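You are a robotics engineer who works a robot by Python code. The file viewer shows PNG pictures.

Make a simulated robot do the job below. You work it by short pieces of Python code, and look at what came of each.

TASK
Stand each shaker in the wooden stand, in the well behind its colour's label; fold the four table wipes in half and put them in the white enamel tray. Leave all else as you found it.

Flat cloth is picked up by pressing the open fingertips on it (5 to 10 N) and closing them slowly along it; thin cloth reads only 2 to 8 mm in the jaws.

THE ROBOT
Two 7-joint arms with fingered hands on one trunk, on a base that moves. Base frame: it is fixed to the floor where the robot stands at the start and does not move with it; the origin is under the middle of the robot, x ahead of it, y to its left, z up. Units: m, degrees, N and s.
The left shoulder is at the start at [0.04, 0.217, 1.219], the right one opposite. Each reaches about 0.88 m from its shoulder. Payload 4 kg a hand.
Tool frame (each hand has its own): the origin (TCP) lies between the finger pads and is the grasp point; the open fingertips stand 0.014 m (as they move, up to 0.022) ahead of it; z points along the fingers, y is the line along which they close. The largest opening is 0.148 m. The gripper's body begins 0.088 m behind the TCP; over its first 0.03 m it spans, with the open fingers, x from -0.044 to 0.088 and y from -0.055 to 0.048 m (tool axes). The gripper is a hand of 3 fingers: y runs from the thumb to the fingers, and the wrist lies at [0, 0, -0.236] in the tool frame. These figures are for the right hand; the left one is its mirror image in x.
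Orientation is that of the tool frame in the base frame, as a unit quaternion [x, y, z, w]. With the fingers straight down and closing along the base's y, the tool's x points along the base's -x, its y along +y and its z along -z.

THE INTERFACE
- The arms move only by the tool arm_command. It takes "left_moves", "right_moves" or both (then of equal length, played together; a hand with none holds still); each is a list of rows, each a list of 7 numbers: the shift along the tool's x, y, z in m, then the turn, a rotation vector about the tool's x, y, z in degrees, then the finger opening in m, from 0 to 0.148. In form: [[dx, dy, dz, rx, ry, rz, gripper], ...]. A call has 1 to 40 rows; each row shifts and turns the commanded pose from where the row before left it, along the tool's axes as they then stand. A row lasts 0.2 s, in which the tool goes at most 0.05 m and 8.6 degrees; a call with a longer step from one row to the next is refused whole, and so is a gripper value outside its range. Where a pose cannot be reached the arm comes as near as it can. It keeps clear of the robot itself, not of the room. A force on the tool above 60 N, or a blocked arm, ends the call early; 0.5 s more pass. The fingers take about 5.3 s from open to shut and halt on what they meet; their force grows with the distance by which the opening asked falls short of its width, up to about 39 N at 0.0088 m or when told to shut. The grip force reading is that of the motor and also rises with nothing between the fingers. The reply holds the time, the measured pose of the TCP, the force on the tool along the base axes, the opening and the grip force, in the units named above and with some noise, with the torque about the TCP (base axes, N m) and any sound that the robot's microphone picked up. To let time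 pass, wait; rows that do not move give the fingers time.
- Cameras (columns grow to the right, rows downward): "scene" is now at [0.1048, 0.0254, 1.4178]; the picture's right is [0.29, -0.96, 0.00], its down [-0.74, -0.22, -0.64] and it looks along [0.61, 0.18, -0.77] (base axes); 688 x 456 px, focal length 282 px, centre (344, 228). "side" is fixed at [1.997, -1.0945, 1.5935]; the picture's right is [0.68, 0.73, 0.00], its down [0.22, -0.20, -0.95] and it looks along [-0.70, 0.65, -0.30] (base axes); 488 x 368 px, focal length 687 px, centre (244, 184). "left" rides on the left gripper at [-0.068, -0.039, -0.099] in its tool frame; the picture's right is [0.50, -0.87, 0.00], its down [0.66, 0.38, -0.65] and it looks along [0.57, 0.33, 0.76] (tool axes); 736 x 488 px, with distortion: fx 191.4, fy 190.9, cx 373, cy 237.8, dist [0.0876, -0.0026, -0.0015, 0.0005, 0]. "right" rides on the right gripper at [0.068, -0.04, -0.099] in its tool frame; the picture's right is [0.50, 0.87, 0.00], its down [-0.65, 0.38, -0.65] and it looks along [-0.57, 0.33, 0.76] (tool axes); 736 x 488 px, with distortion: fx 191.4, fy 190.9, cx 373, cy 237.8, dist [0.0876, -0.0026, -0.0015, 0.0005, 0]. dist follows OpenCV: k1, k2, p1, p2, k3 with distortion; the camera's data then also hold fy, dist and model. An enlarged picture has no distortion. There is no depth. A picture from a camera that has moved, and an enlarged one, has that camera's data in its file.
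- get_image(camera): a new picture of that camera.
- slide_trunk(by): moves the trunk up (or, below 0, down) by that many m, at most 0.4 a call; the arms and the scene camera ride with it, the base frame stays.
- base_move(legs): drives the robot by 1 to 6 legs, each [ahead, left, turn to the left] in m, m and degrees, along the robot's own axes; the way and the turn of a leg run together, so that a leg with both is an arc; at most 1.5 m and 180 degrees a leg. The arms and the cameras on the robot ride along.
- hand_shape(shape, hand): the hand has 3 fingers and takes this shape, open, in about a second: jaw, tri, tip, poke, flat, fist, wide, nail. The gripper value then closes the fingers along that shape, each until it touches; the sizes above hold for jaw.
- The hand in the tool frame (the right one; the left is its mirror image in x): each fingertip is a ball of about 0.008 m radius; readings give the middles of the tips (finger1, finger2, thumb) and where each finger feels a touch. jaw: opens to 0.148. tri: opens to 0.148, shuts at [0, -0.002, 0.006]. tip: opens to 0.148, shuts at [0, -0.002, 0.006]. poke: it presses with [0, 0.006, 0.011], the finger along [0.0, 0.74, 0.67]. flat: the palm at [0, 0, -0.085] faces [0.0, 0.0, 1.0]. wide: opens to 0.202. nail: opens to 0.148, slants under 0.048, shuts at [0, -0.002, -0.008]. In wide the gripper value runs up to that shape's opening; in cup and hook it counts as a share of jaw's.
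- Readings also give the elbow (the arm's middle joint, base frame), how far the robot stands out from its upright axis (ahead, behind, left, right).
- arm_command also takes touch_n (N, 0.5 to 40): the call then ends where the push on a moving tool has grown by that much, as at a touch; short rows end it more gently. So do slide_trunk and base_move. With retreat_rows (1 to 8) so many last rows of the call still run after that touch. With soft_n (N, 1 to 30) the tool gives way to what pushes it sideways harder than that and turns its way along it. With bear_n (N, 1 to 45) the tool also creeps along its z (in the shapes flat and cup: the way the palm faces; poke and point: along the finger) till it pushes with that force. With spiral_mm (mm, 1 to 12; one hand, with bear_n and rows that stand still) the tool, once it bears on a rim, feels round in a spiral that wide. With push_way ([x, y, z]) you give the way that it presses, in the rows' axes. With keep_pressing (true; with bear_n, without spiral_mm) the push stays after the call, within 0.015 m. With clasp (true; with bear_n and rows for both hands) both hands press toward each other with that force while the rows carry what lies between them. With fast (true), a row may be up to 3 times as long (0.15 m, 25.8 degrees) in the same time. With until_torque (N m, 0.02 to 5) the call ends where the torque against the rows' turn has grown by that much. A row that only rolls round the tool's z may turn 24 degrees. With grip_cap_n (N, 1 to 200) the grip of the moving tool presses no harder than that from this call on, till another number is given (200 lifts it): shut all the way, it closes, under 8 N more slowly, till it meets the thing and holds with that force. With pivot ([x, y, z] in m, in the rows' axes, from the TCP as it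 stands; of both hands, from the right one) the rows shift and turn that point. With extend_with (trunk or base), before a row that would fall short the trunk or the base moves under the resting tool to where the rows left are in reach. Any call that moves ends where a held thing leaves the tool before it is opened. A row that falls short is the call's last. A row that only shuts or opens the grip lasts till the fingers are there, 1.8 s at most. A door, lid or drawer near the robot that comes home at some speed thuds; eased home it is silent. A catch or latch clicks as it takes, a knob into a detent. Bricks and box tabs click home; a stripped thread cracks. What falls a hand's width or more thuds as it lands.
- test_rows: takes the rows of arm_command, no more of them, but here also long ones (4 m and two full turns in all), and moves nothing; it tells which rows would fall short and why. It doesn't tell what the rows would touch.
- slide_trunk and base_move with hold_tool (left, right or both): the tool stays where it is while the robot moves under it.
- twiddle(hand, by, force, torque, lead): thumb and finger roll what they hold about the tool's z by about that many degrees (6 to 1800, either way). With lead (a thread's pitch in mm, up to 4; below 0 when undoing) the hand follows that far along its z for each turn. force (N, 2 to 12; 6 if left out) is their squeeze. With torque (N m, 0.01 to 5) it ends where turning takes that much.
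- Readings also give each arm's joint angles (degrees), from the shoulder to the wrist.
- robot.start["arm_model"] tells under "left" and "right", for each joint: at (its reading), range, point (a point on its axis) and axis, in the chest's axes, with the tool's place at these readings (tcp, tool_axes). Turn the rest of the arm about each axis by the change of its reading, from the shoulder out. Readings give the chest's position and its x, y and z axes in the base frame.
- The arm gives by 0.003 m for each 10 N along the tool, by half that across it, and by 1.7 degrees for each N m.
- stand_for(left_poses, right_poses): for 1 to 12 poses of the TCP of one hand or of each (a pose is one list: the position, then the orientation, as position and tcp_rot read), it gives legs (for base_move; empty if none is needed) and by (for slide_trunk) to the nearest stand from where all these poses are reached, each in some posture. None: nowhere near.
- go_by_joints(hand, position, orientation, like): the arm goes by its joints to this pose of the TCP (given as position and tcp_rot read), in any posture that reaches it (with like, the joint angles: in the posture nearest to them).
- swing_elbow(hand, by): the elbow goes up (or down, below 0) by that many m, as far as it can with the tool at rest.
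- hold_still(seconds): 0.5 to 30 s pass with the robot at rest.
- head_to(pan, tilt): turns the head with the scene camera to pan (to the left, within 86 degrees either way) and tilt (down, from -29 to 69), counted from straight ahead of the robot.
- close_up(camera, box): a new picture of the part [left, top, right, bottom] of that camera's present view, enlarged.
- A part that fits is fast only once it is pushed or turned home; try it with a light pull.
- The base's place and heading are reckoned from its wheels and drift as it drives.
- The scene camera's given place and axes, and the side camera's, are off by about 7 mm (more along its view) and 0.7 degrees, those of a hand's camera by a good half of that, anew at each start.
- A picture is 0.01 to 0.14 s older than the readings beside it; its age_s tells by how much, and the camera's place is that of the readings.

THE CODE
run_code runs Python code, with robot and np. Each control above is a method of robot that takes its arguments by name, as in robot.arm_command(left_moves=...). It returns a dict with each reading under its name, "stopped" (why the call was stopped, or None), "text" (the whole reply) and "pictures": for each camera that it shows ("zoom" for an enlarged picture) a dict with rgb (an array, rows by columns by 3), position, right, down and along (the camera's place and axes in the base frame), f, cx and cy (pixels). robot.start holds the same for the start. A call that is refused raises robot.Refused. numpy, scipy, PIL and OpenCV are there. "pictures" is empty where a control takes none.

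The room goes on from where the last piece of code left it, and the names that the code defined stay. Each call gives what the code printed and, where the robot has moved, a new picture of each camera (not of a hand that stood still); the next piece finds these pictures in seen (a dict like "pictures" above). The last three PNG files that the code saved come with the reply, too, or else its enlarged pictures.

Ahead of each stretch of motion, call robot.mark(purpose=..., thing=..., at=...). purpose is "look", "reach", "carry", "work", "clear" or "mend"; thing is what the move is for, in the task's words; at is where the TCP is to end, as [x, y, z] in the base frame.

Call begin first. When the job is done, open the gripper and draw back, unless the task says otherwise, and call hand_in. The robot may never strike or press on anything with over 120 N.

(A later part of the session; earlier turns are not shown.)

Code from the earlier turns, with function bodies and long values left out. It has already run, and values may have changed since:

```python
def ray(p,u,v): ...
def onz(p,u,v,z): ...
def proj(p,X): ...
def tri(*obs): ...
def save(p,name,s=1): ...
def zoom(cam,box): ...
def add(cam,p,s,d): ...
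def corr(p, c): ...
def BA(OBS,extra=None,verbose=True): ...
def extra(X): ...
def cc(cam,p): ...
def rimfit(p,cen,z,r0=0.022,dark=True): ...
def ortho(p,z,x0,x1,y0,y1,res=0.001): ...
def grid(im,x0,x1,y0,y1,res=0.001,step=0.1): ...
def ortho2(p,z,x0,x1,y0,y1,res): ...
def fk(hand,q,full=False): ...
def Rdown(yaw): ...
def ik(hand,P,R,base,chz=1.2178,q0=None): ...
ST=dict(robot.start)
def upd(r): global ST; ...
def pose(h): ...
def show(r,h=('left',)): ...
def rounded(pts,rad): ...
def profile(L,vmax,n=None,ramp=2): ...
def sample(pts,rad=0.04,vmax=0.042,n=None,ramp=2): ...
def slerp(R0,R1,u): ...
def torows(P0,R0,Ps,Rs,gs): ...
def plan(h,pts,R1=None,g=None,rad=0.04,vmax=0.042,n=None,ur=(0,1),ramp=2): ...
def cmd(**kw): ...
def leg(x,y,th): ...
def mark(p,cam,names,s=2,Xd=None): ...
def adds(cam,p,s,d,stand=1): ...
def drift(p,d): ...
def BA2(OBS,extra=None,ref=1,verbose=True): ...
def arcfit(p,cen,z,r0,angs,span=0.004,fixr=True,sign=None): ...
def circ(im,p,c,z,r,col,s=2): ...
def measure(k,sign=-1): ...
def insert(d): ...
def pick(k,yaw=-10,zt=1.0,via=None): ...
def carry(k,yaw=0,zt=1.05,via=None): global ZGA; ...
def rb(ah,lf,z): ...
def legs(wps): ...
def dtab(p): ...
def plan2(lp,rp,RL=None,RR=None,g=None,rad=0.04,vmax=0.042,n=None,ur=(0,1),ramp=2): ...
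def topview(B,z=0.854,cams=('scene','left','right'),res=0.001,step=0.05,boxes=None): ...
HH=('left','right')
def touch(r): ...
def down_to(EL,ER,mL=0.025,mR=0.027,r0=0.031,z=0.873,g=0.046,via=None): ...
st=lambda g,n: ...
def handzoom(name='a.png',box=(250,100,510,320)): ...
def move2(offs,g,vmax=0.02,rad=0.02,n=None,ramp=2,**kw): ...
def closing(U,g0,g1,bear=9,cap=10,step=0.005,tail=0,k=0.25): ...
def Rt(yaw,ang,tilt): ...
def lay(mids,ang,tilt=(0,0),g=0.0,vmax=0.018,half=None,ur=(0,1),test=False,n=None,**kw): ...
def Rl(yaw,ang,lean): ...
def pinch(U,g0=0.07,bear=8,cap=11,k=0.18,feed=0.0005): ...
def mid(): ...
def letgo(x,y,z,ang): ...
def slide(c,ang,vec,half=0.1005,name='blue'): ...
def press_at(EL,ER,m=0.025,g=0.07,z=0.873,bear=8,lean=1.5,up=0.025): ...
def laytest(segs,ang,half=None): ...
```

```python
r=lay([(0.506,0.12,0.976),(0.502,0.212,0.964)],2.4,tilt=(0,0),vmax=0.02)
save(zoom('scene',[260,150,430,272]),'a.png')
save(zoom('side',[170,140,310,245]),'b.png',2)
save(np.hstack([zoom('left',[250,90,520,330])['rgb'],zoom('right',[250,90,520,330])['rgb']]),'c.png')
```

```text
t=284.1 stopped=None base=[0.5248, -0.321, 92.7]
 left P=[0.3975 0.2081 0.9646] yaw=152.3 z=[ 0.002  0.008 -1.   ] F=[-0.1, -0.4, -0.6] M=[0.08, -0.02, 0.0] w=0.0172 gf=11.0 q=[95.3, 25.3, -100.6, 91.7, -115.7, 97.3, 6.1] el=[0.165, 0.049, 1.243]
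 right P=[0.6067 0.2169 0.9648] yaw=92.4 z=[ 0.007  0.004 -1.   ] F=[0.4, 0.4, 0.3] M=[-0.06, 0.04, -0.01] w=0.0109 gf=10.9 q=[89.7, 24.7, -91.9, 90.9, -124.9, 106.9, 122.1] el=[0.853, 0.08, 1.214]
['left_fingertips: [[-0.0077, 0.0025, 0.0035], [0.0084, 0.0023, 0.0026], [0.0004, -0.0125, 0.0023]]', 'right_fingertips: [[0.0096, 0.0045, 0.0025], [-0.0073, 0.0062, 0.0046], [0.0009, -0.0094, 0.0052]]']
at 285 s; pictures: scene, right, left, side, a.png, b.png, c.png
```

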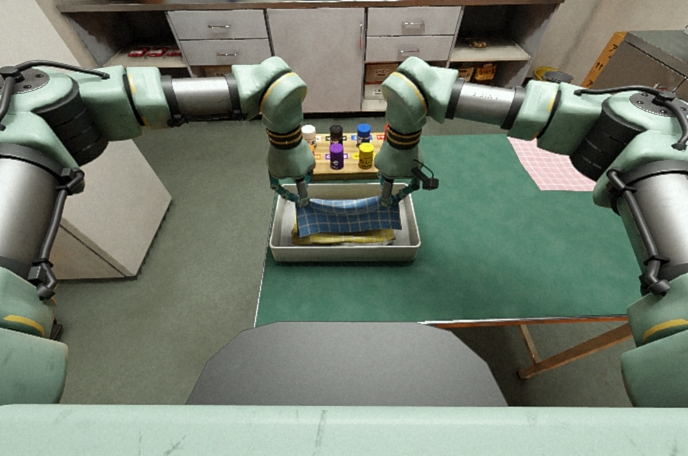

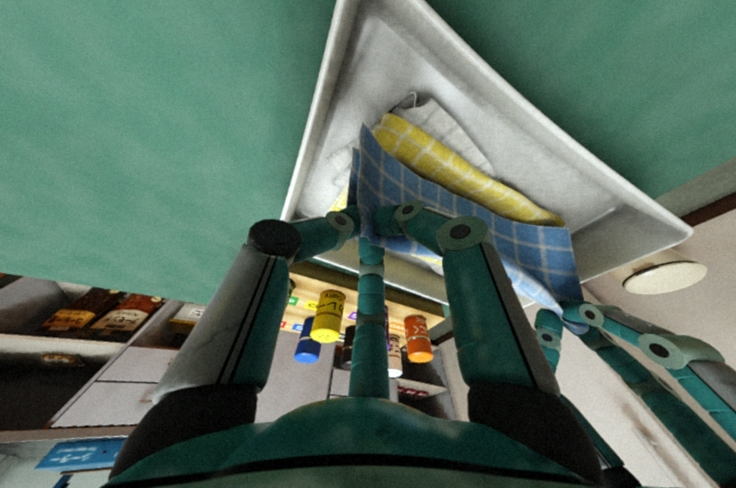

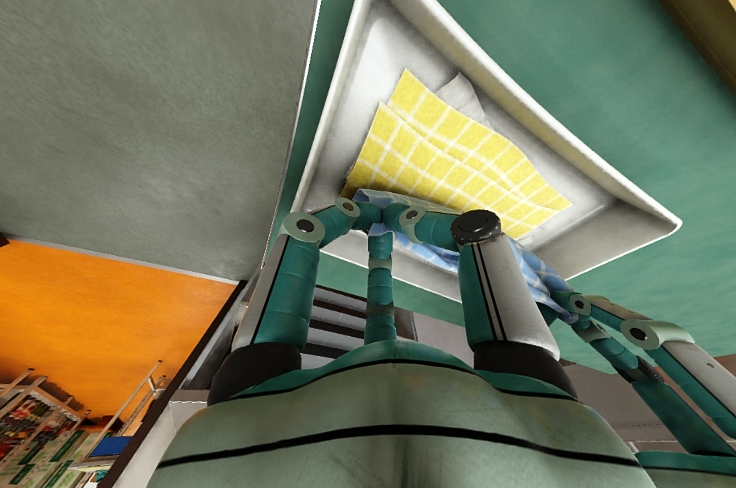

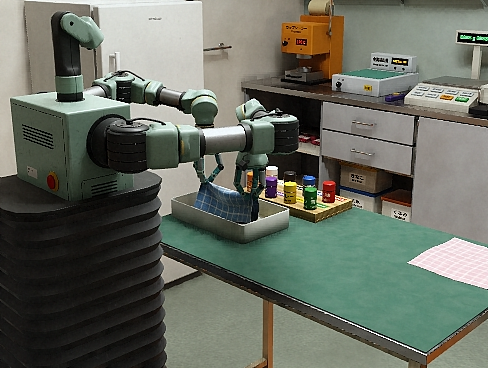

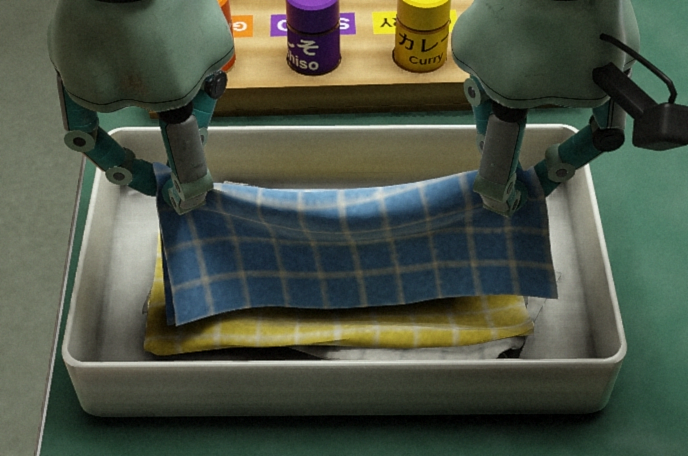

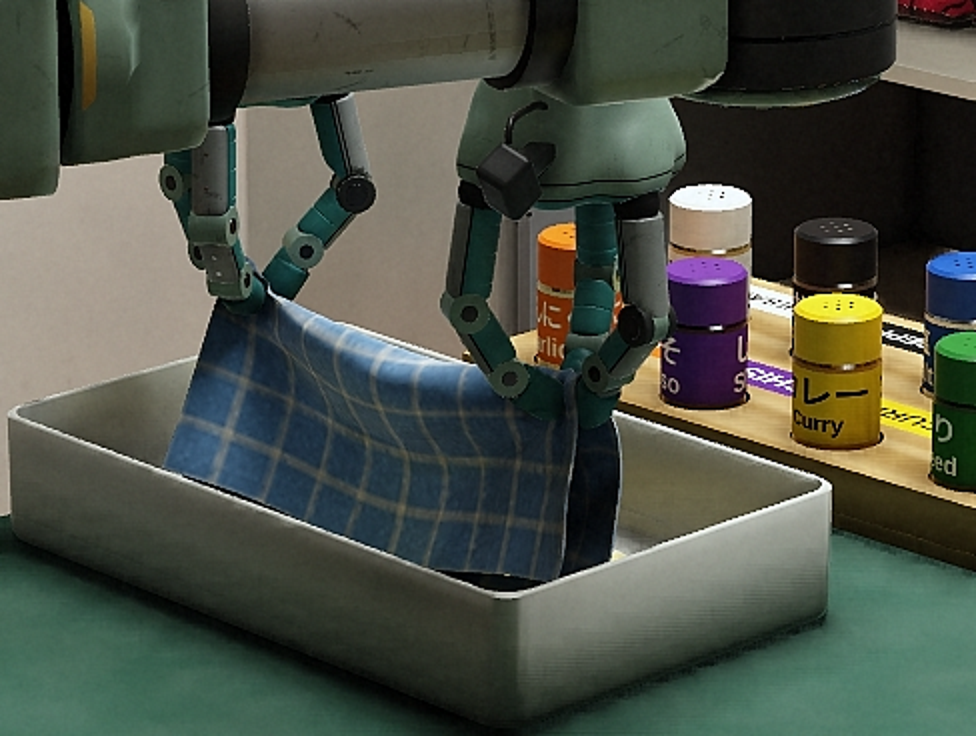

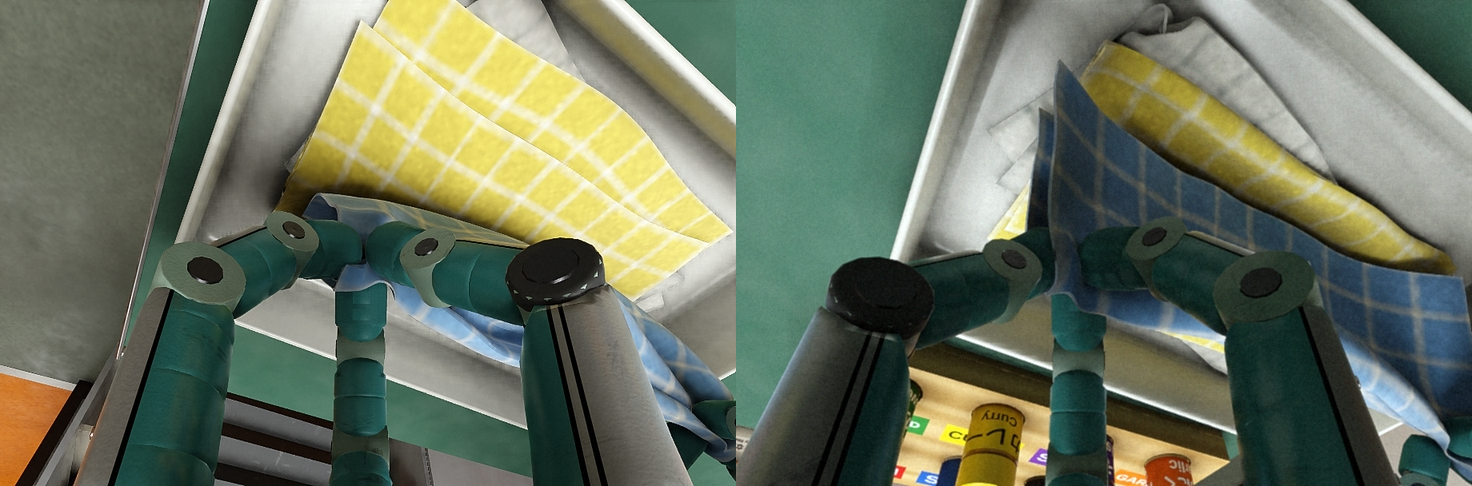

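```python
zs=zoom('scene',[260,150,430,272]); zr=zoom('right',[250,90,520,330]); S=cc('scene',zs); Rr=cc('right',zr)
print('upper R',tri((S,557,297),(Rr,324,60)))
for z in (0.875,0.882): print('lower R',onz(Rr,303,108,z), 'lower L',onz(S,168,322,z))
print('upper L',tri((S,175,325),(Rr,1463-736,275)))
save(zoom('scene',[285,195,330,245]),'a.png',1.5)
save(zoom('right',[520,200,600,310]),'b.png',1.5)
save(zoom('right',[320,110,400,220]),'c.png',1.5)
```

```text
upper R (array([0.6376, 0.1811, 0.9007]), [0.0004, 0.0004])
lower R [0.6344 0.2068 0.875 ] lower L [0.3947 0.1701 0.875 ]
lower R [0.6348 0.2047 0.882 ] lower L [0.3963 0.165  0.882 ]
upper L (array([0.4034, 0.156 , 0.8901]), [0.0009, 0.0009])
at 285 s; pictures: a.png, b.png, c.png
```

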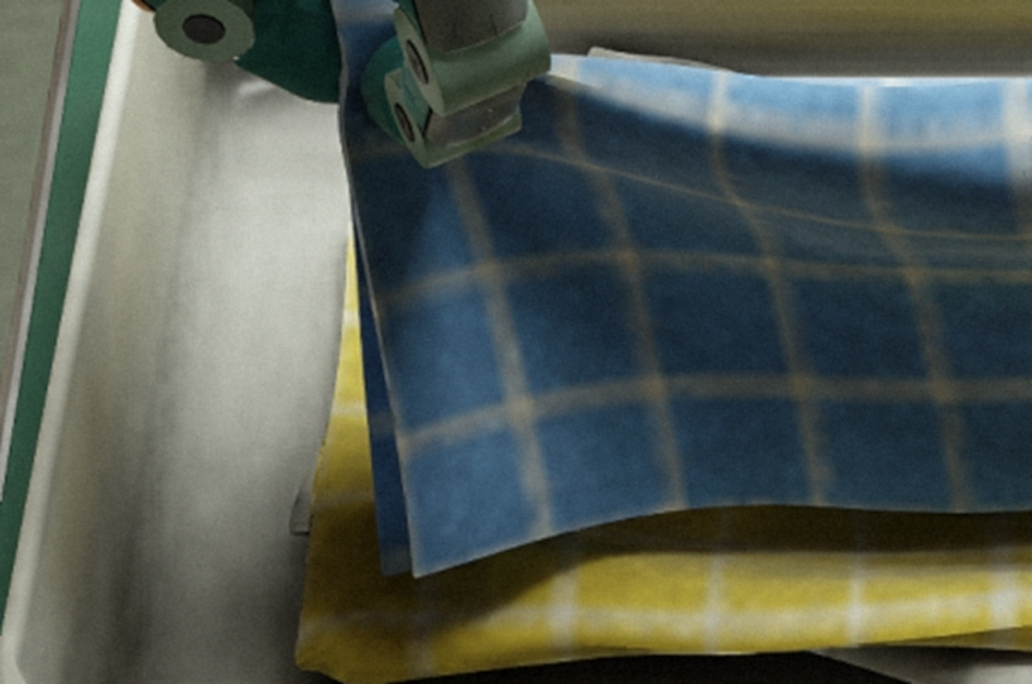

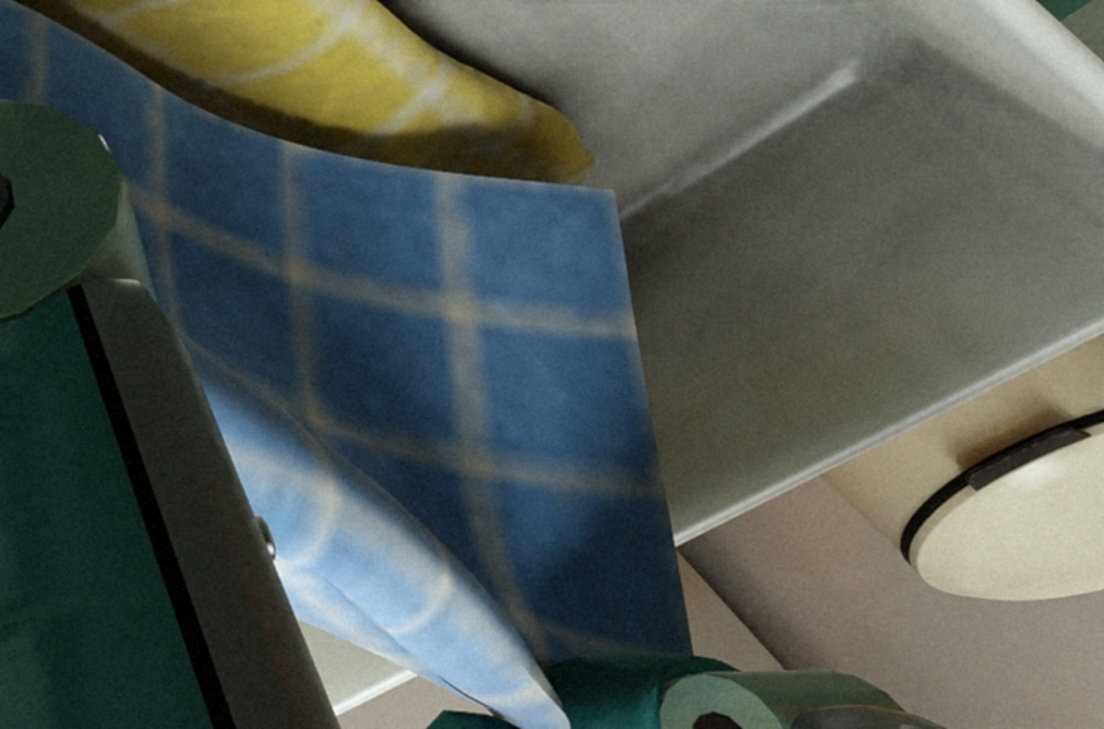

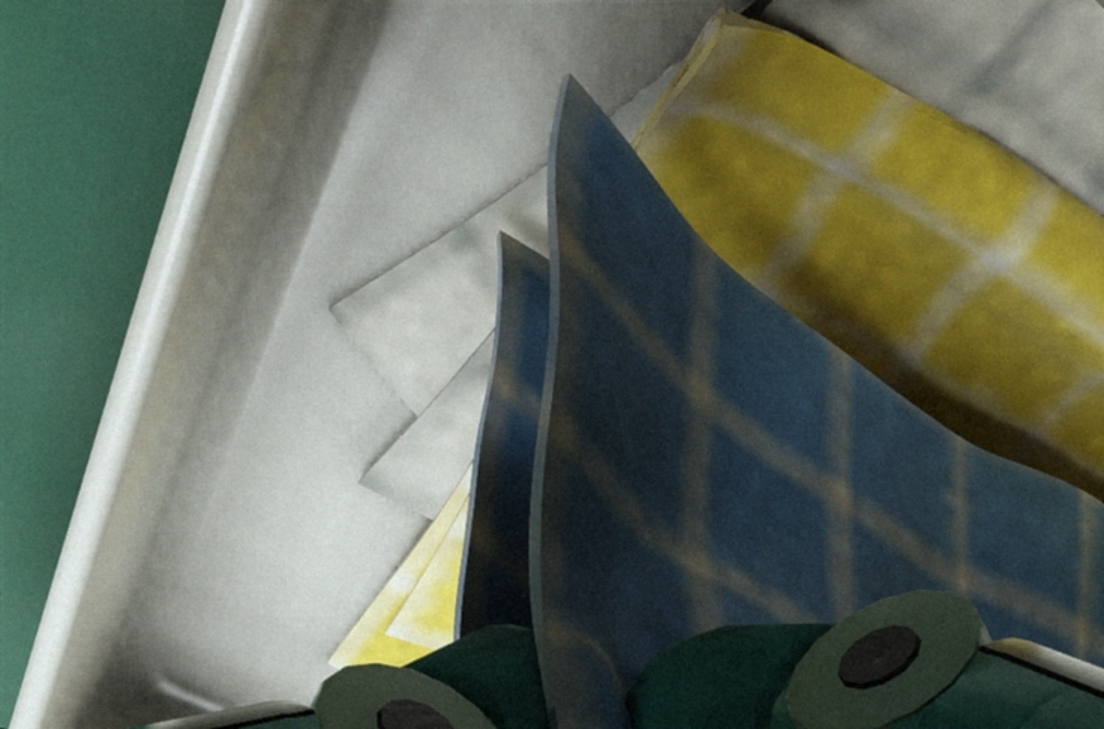

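```python
r=lay([(0.5015,0.228,0.948),(0.501,0.242,0.926),(0.5005,0.248,0.909)],3.2,tilt=(-8,-8),vmax=0.011,touch_n=5)
save(zoom('scene',[260,150,430,272]),'a.png')
save(zoom('side',[170,140,310,245]),'b.png',2)
save(np.hstack([zoom('left',[250,90,520,330])['rgb'],zoom('right',[250,50,520,330])['rgb']]),'c.png')
```

```text
t=288.8 stopped=None base=[0.5248, -0.321, 92.7]
 left P=[0.3959 0.2419 0.9089] yaw=153.3 z=[ 0.007 -0.141 -0.99 ] F=[0.3, 0.2, -1.2] M=[-0.05, 0.05, 0.01] w=0.0172 gf=11.5 q=[89.4, 17.6, -103.3, 68.7, -109.7, 98.7, -10.0] el=[0.212, 0.066, 1.206]
 right P=[0.6046 0.2541 0.9094] yaw=93.2 z=[ 0.004 -0.138 -0.99 ] F=[0.5, 0.6, 0.2] M=[-0.09, 0.06, 0.01] w=0.0109 gf=10.6 q=[85.1, 17.0, -94.7, 67.2, -119.5, 105.8, 105.6] el=[0.805, 0.09, 1.184]
['left_fingertips: [[-0.0077, 0.0025, 0.0035], [0.0084, 0.0023, 0.0026], [0.0004, -0.0125, 0.0023]]', 'right_fingertips: [[0.0096, 0.0045, 0.0025], [-0.0073, 0.0062, 0.0046], [0.0009, -0.0094, 0.0052]]']
at 289 s; pictures: scene, right, left, side, a.png, b.png, c.png
```

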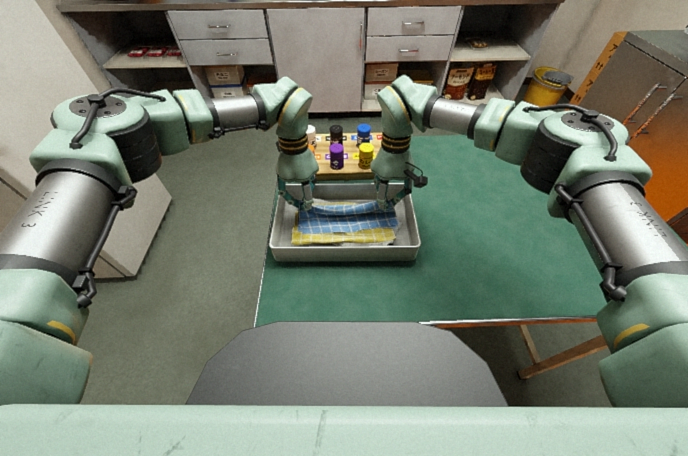

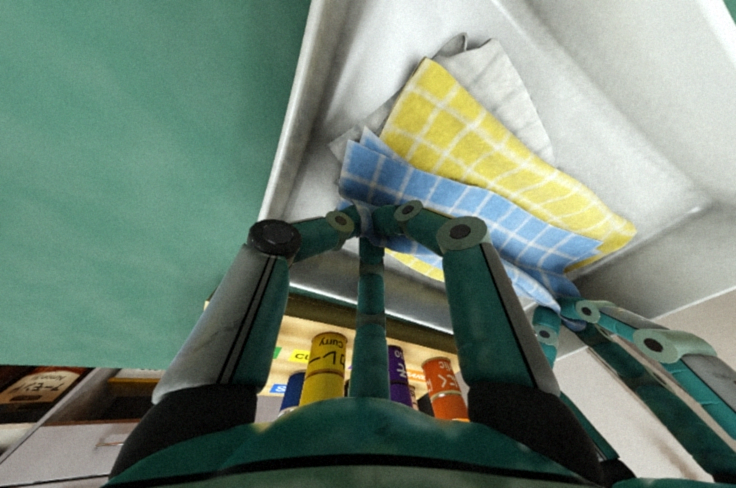

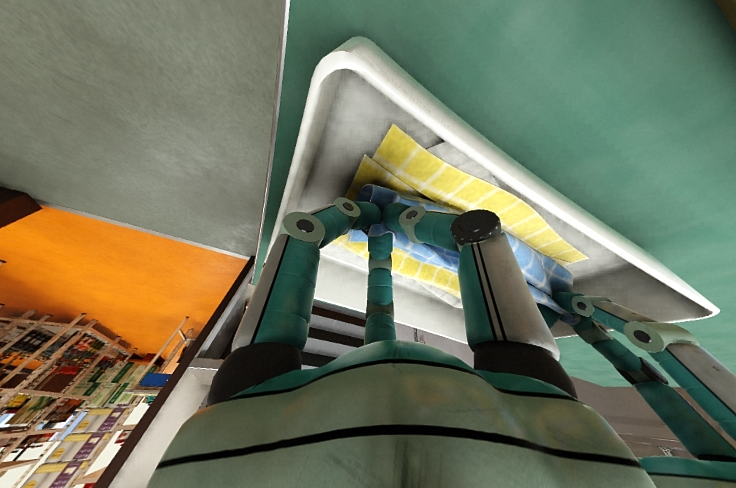

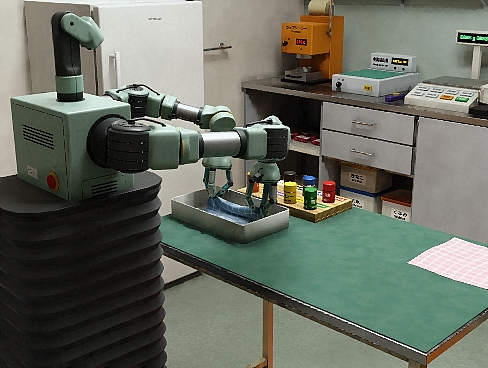

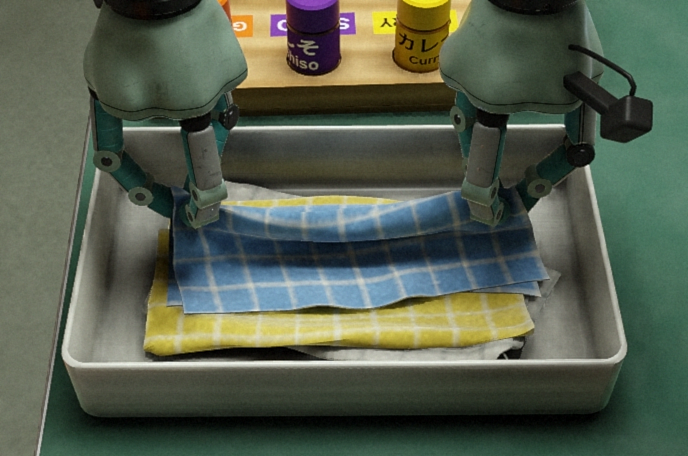

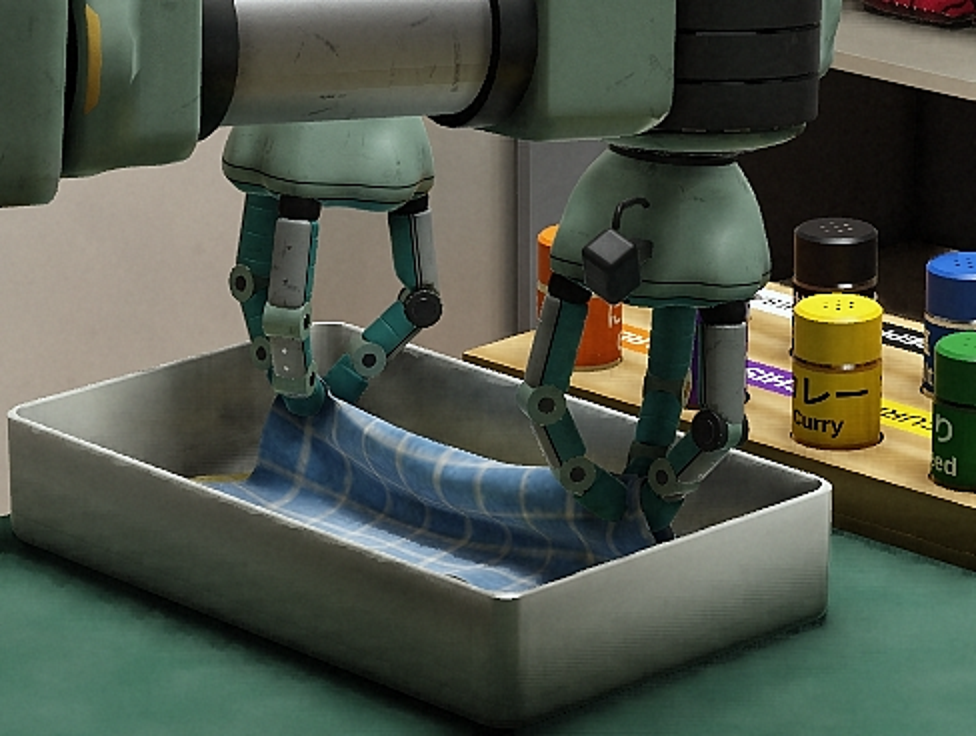

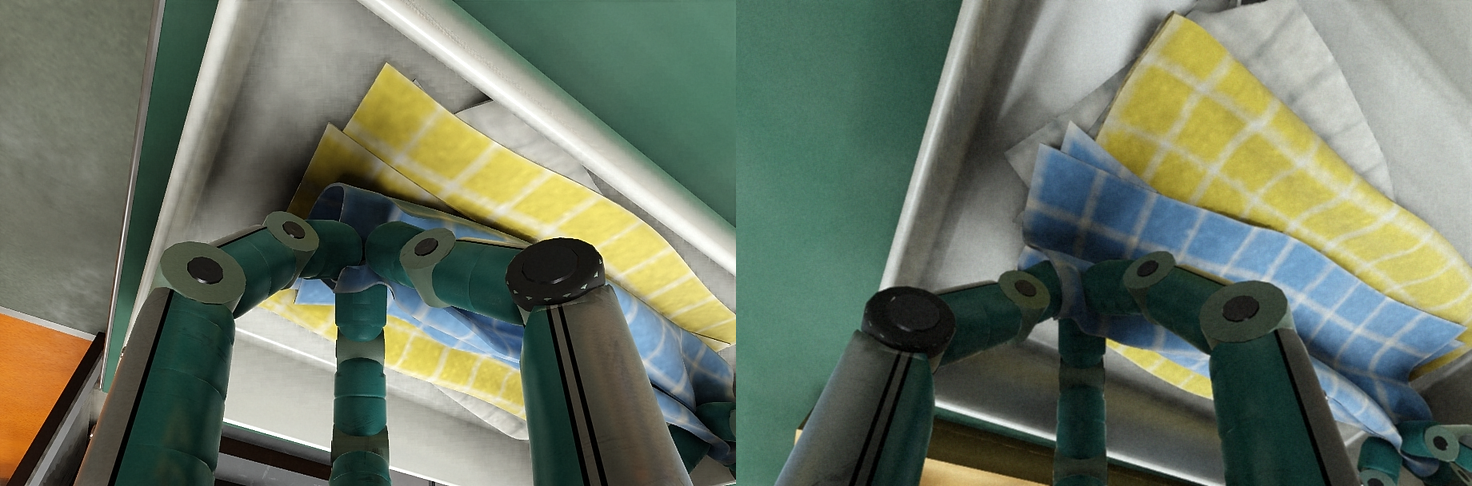

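```python
HELD='blue'
r=lay([(0.5003,0.254,0.907)],3.0,tilt=(-8,-8),vmax=0.009)
robot.mark(purpose='clear',thing='blue wipe',at=[0.395,0.27,0.975])
r=cmd(left_moves=[[0,0,0,0,0,0,0.034]],right_moves=[[0,0,0,0,0,0,0.034]]); show(r,HH)
save(zoom('scene',[260,150,430,272]),'a.png')
save(np.hstack([zoom('left',[250,90,520,330])['rgb'],zoom('right',[250,90,520,330])['rgb']]),'c.png')
```

```text
t=289.6 stopped=None base=[0.5248, -0.321, 92.7]
 left P=[0.3955 0.2486 0.9075] yaw=153.3 z=[ 0.007 -0.141 -0.99 ] F=[0.2, 0.3, 0.1] M=[-0.03, 0.03, 0.01] w=0.0172 gf=10.5 q=[89.2, 16.7, -103.6, 66.2, -109.3, 98.8, -11.6] el=[0.217, 0.068, 1.205]
 right P=[0.6047 0.2596 0.9066] yaw=93.3 z=[ 0.005 -0.14  -0.99 ] F=[0.3, 0.4, -0.1] M=[-0.05, 0.04, -0.01] w=0.0109 gf=10.8 q=[85.0, 16.2, -94.9, 65.0, -119.4, 105.6, 104.4] el=[0.8, 0.091, 1.183]
['left_fingertips: [[-0.0077, 0.0025, 0.0035], [0.0084, 0.0023, 0.0026], [0.0004, -0.0125, 0.0023]]', 'right_fingertips: [[0.0096, 0.0045, 0.0025], [-0.0073, 0.0062, 0.0046], [0.0009, -0.0094, 0.0052]]']
t=290.6 stopped=None base=[0.5248, -0.321, 92.7]
 left P=[0.3955 0.2486 0.9076] yaw=153.3 z=[ 0.007 -0.141 -0.99 ] F=[0.5, 0.4, 0.1] M=[-0.05, 0.08, 0.01] w=0.0343 gf=0.0 q=[89.2, 16.7, -103.5, 66.2, -109.4, 98.8, -11.6] el=[0.217, 0.068, 1.205]
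 right P=[0.6046 0.2595 0.9067] yaw=93.2 z=[ 0.004 -0.138 -0.99 ] F=[0.3, 0.5, 0.1] M=[-0.07, 0.02, -0.01] w=0.0343 gf=0.0 q=[85.0, 16.2, -94.9, 65.1, -119.4, 105.6, 104.4] el=[0.8, 0.091, 1.183]
at 291 s; pictures: scene, right, left, side, a.png, c.png
```

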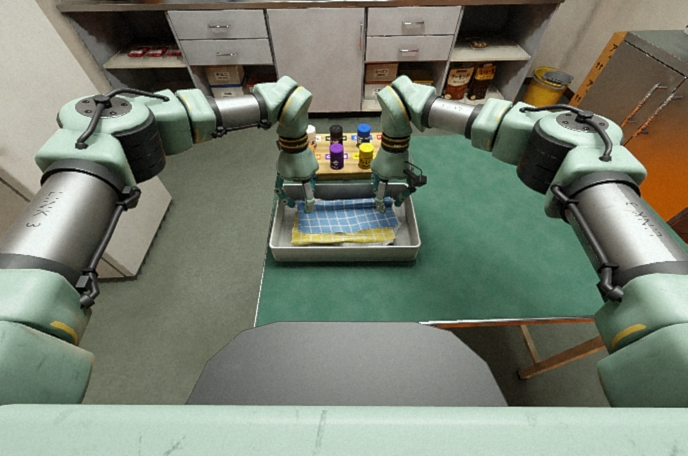

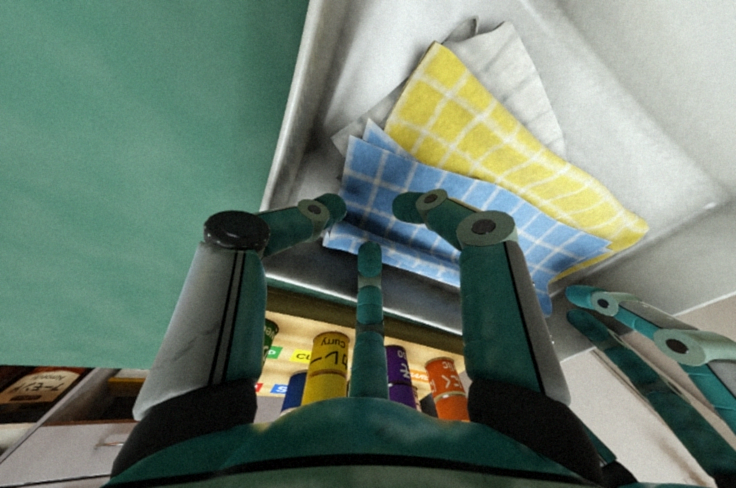

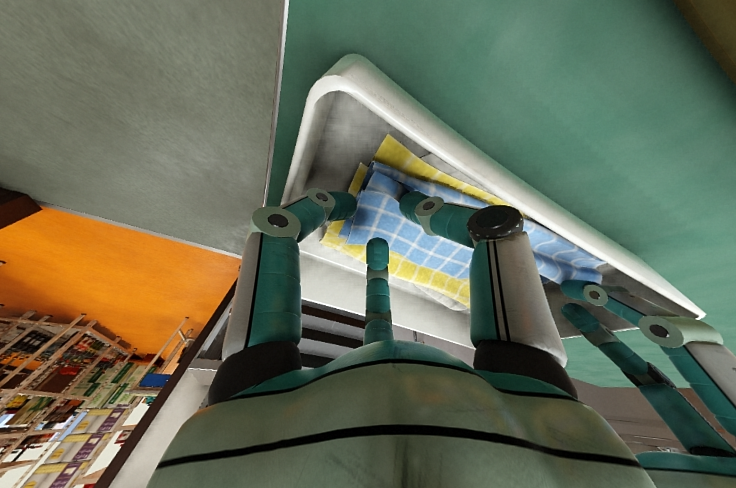

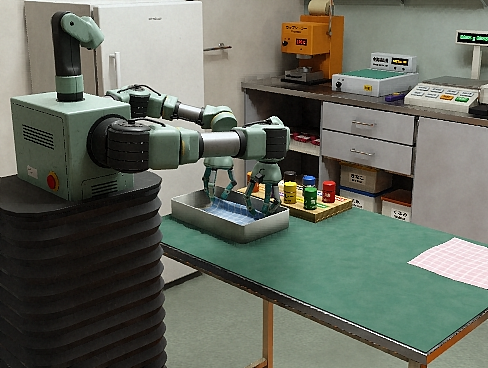

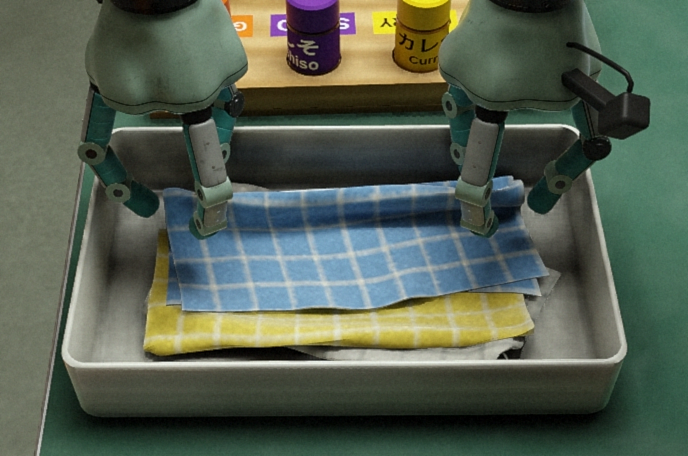

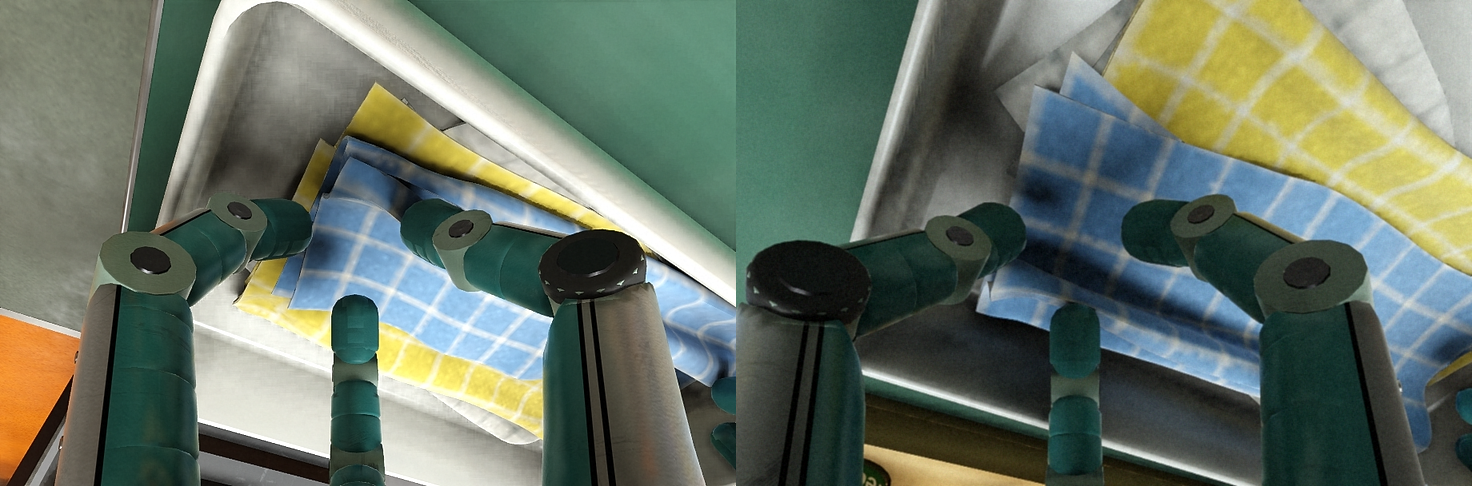

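```python
r=lay([(0.5003,0.254,0.945),(0.5,0.262,0.985)],2.4,tilt=(24,24),g=lambda t:0.034 if t<0.4 else 0.05,vmax=0.02,half=0.1005,ur=(0.35,1))
save(topview((0.32,0.70,0.09,0.36),z=0.876,cams=('scene','left'),res=0.00055),'a.png')
save(zoom('scene',[260,170,430,272]),'b.png',1.5)
save(topview((0.95,1.40,0.25,0.70),z=0.855,cams=('scene',),res=0.0007),'c.png')
```

```text
t=293.3 stopped=None base=[0.5248, -0.321, 92.7]
 left P=[0.4006 0.2578 0.9849] yaw=154.3 z=[-0.018  0.406 -0.914] F=[-0.6, -0.4, -1.8] M=[0.19, -0.07, -0.06] w=0.0503 gf=0.0 q=[97.2, 27.2, -102.8, 102.8, -136.0, 88.1, 24.1] el=[0.154, 0.043, 1.253]
 right P=[0.6004 0.2662 0.9848] yaw=92.7 z=[-0.012  0.401 -0.916] F=[0.0, 2.2, 0.7] M=[-0.36, 0.03, 0.0] w=0.0503 gf=0.0 q=[90.4, 27.2, -93.0, 102.1, -143.5, 97.9, 137.1] el=[0.868, 0.075, 1.218]
['left_fingertips: [[-0.0293, 0.0168, 0.0056], [0.0288, 0.0159, 0.0055], [-0.0001, -0.0331, 0.0054]]', 'right_fingertips: [[0.0294, 0.0167, 0.0062], [-0.0282, 0.0168, 0.0061], [-0.0003, -0.0332, 0.0064]]']
at 293 s; pictures: scene, right, left, side, a.png, b.png, c.png
```

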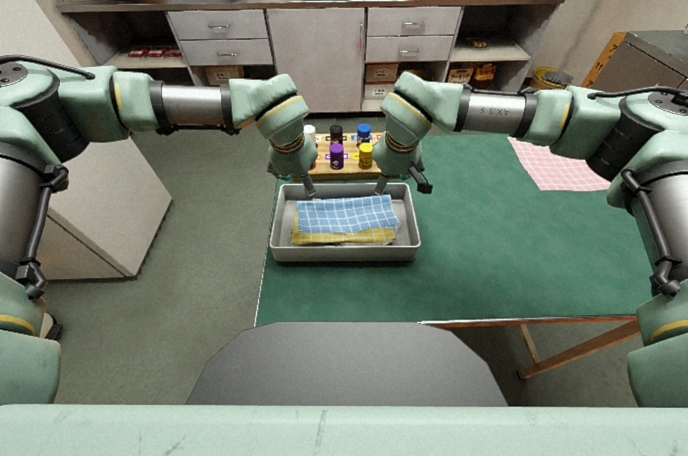

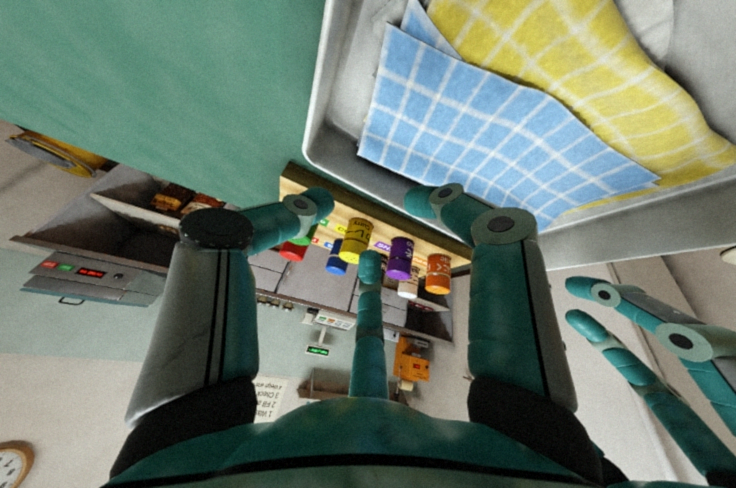

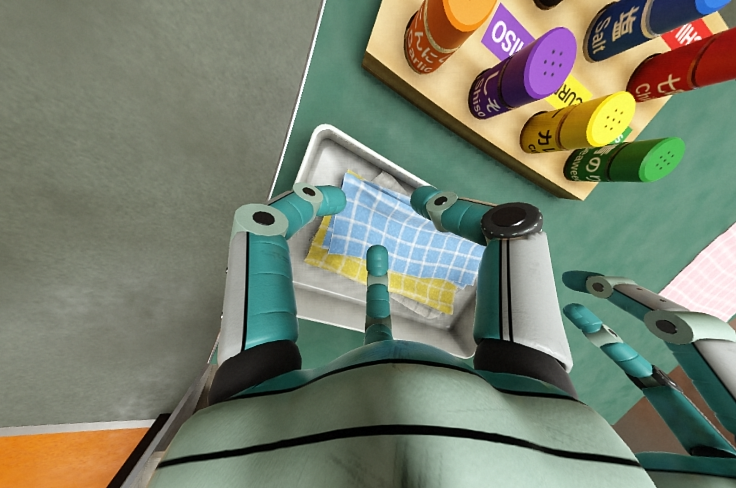

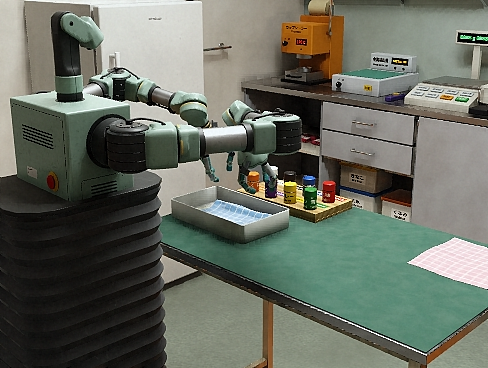

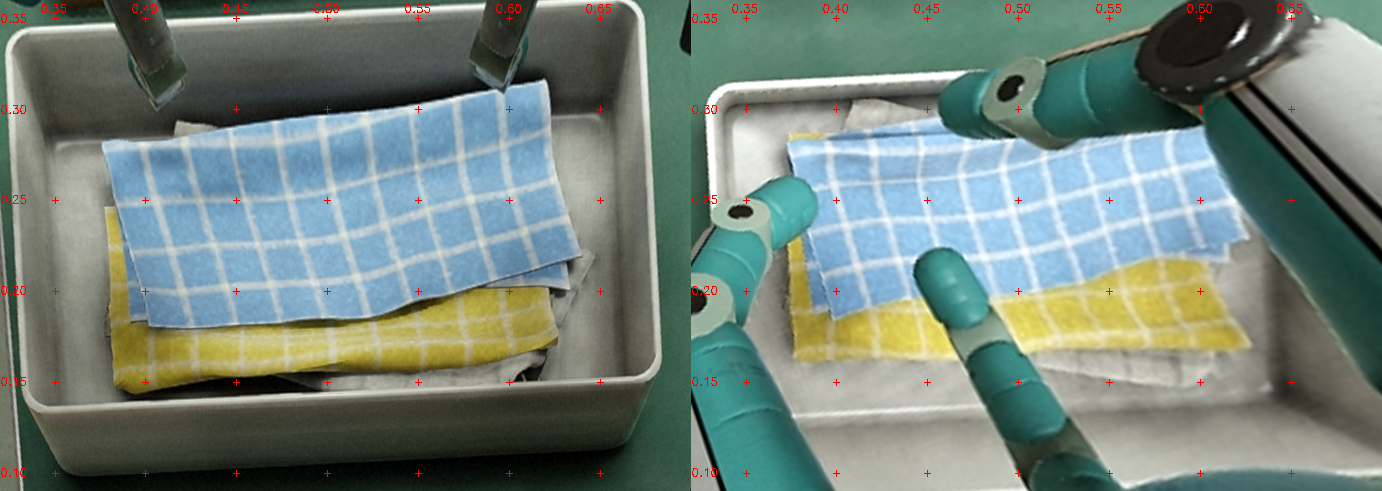

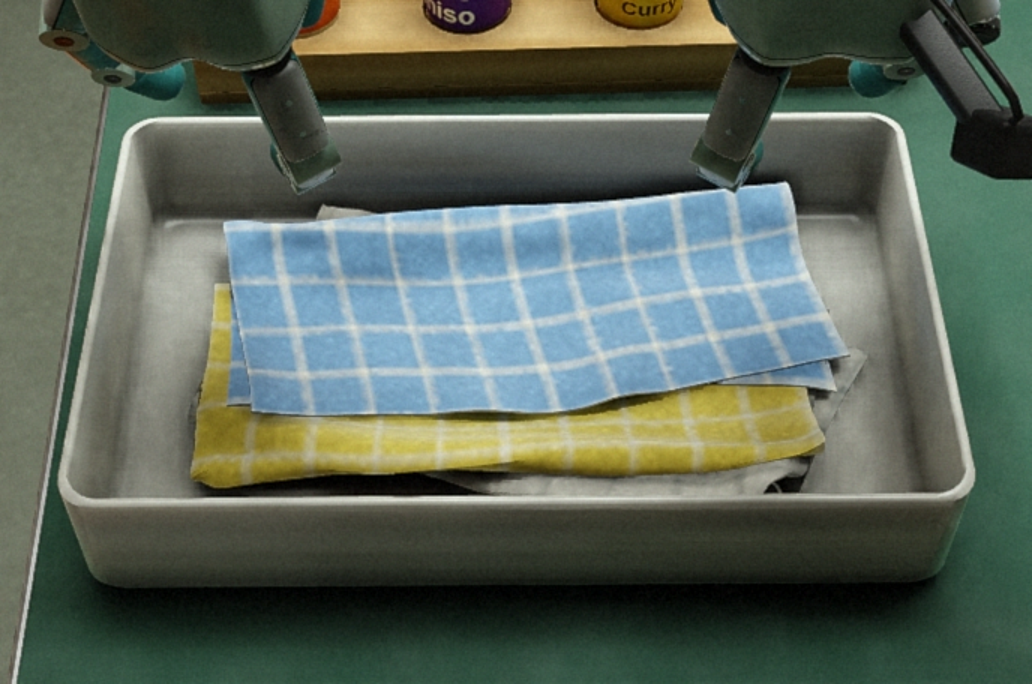

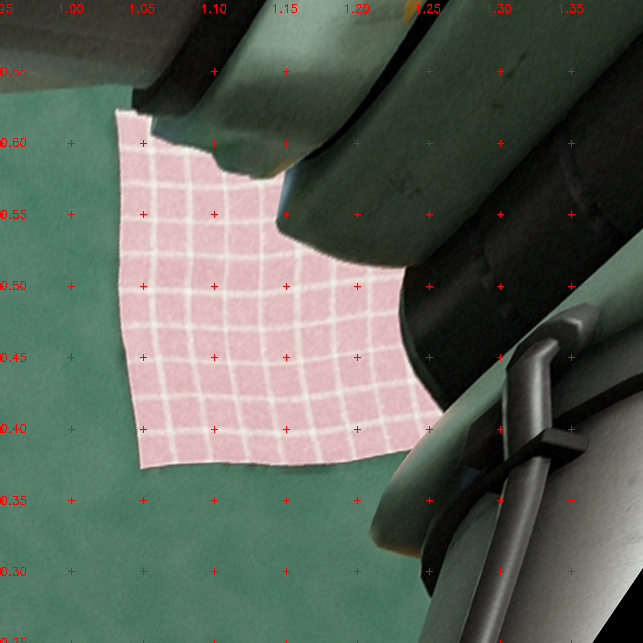

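```python
p=cc('scene',robot.get_image(camera='scene')['pictures']['scene']); q=dict(p); q['position']=np.array(p['position'])+[0.3957,0.018,0]
for n,(u,v,z) in {'cab foot':(560,252,0),'cab far foot':(518,172,0),'trolley wheel':(577,281,0),'cab top corner':(560,33,0.9),'cab top near':(688,128,0.9),'table corner':(558,318,0.853)}.items(): print(n,onz(q,u,v,z))
print({k:v for k,v in ST.items() if 'stand' in k or 'out' in k})
```

```text
cab foot [2.1569 0.7699 0.    ]
cab far foot [2.1433 1.4811 0.    ]
trolley wheel [2.1703 0.5799 0.    ]
cab top corner [1.9157 1.468  0.9   ]
cab top near [1.9744 0.6471 0.9   ]
table corner [1.3414 0.0227 0.853 ]
{'stands out': [0.63, 0.28, 0.42, 0.42], "left joints allow a turn about the tool's z of": [220.0, -170.0], "right joints allow a turn about the tool's z of": [50.0, -340.0]}
at 293 s; pictures: none, as the robot has not moved
```

```python
robot.mark(purpose='reach',thing='pink wipe',at=[1.07,0.395,0.878])
r=upd(robot.base_move(legs=[leg(1.194,-0.297,92.3)])); show(r,HH); touch(r); print(mid())
save(topview((0.98,1.38,0.25,0.68),z=0.855,cams=('scene','left'),res=0.0006),'a.png')
save(topview((0.98,1.38,0.25,0.68),z=0.855,cams=('right',),res=0.0006),'b.png')
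```

```text
t=297.2 stopped=None base=[1.1916, -0.3043, 91.8]
 left P=[1.0642 0.2743 0.9845] yaw=153.9 z=[-0.012  0.407 -0.913] F=[0.2, 0.0, -1.4] M=[0.1, 0.05, 0.0] w=0.0503 gf=0.0 q=[97.2, 27.3, -102.8, 103.0, -136.1, 88.1, 24.2] el=[0.817, 0.062, 1.252]
 right P=[1.2641 0.2818 0.9851] yaw=92.4 z=[-0.008  0.401 -0.916] F=[0.3, 2.5, 0.2] M=[-0.38, 0.07, 0.0] w=0.0503 gf=0.1 q=[90.5, 27.1, -93.0, 102.0, -143.4, 97.9, 137.0] el=[1.532, 0.0891, 1.218]
['left_fingertips: [[-0.0293, 0.0168, 0.0056], [0.0288, 0.0159, 0.0055], [-0.0001, -0.0331, 0.0054]]', 'right_fingertips: [[0.0294, 0.0167, 0.0062], [-0.0282, 0.0168, 0.0061], [-0.0003, -0.0332, 0.0064]]']
[1.1642 0.2781 0.9848]
at 297 s; pictures: scene, right, left, side, a.png, b.png
```

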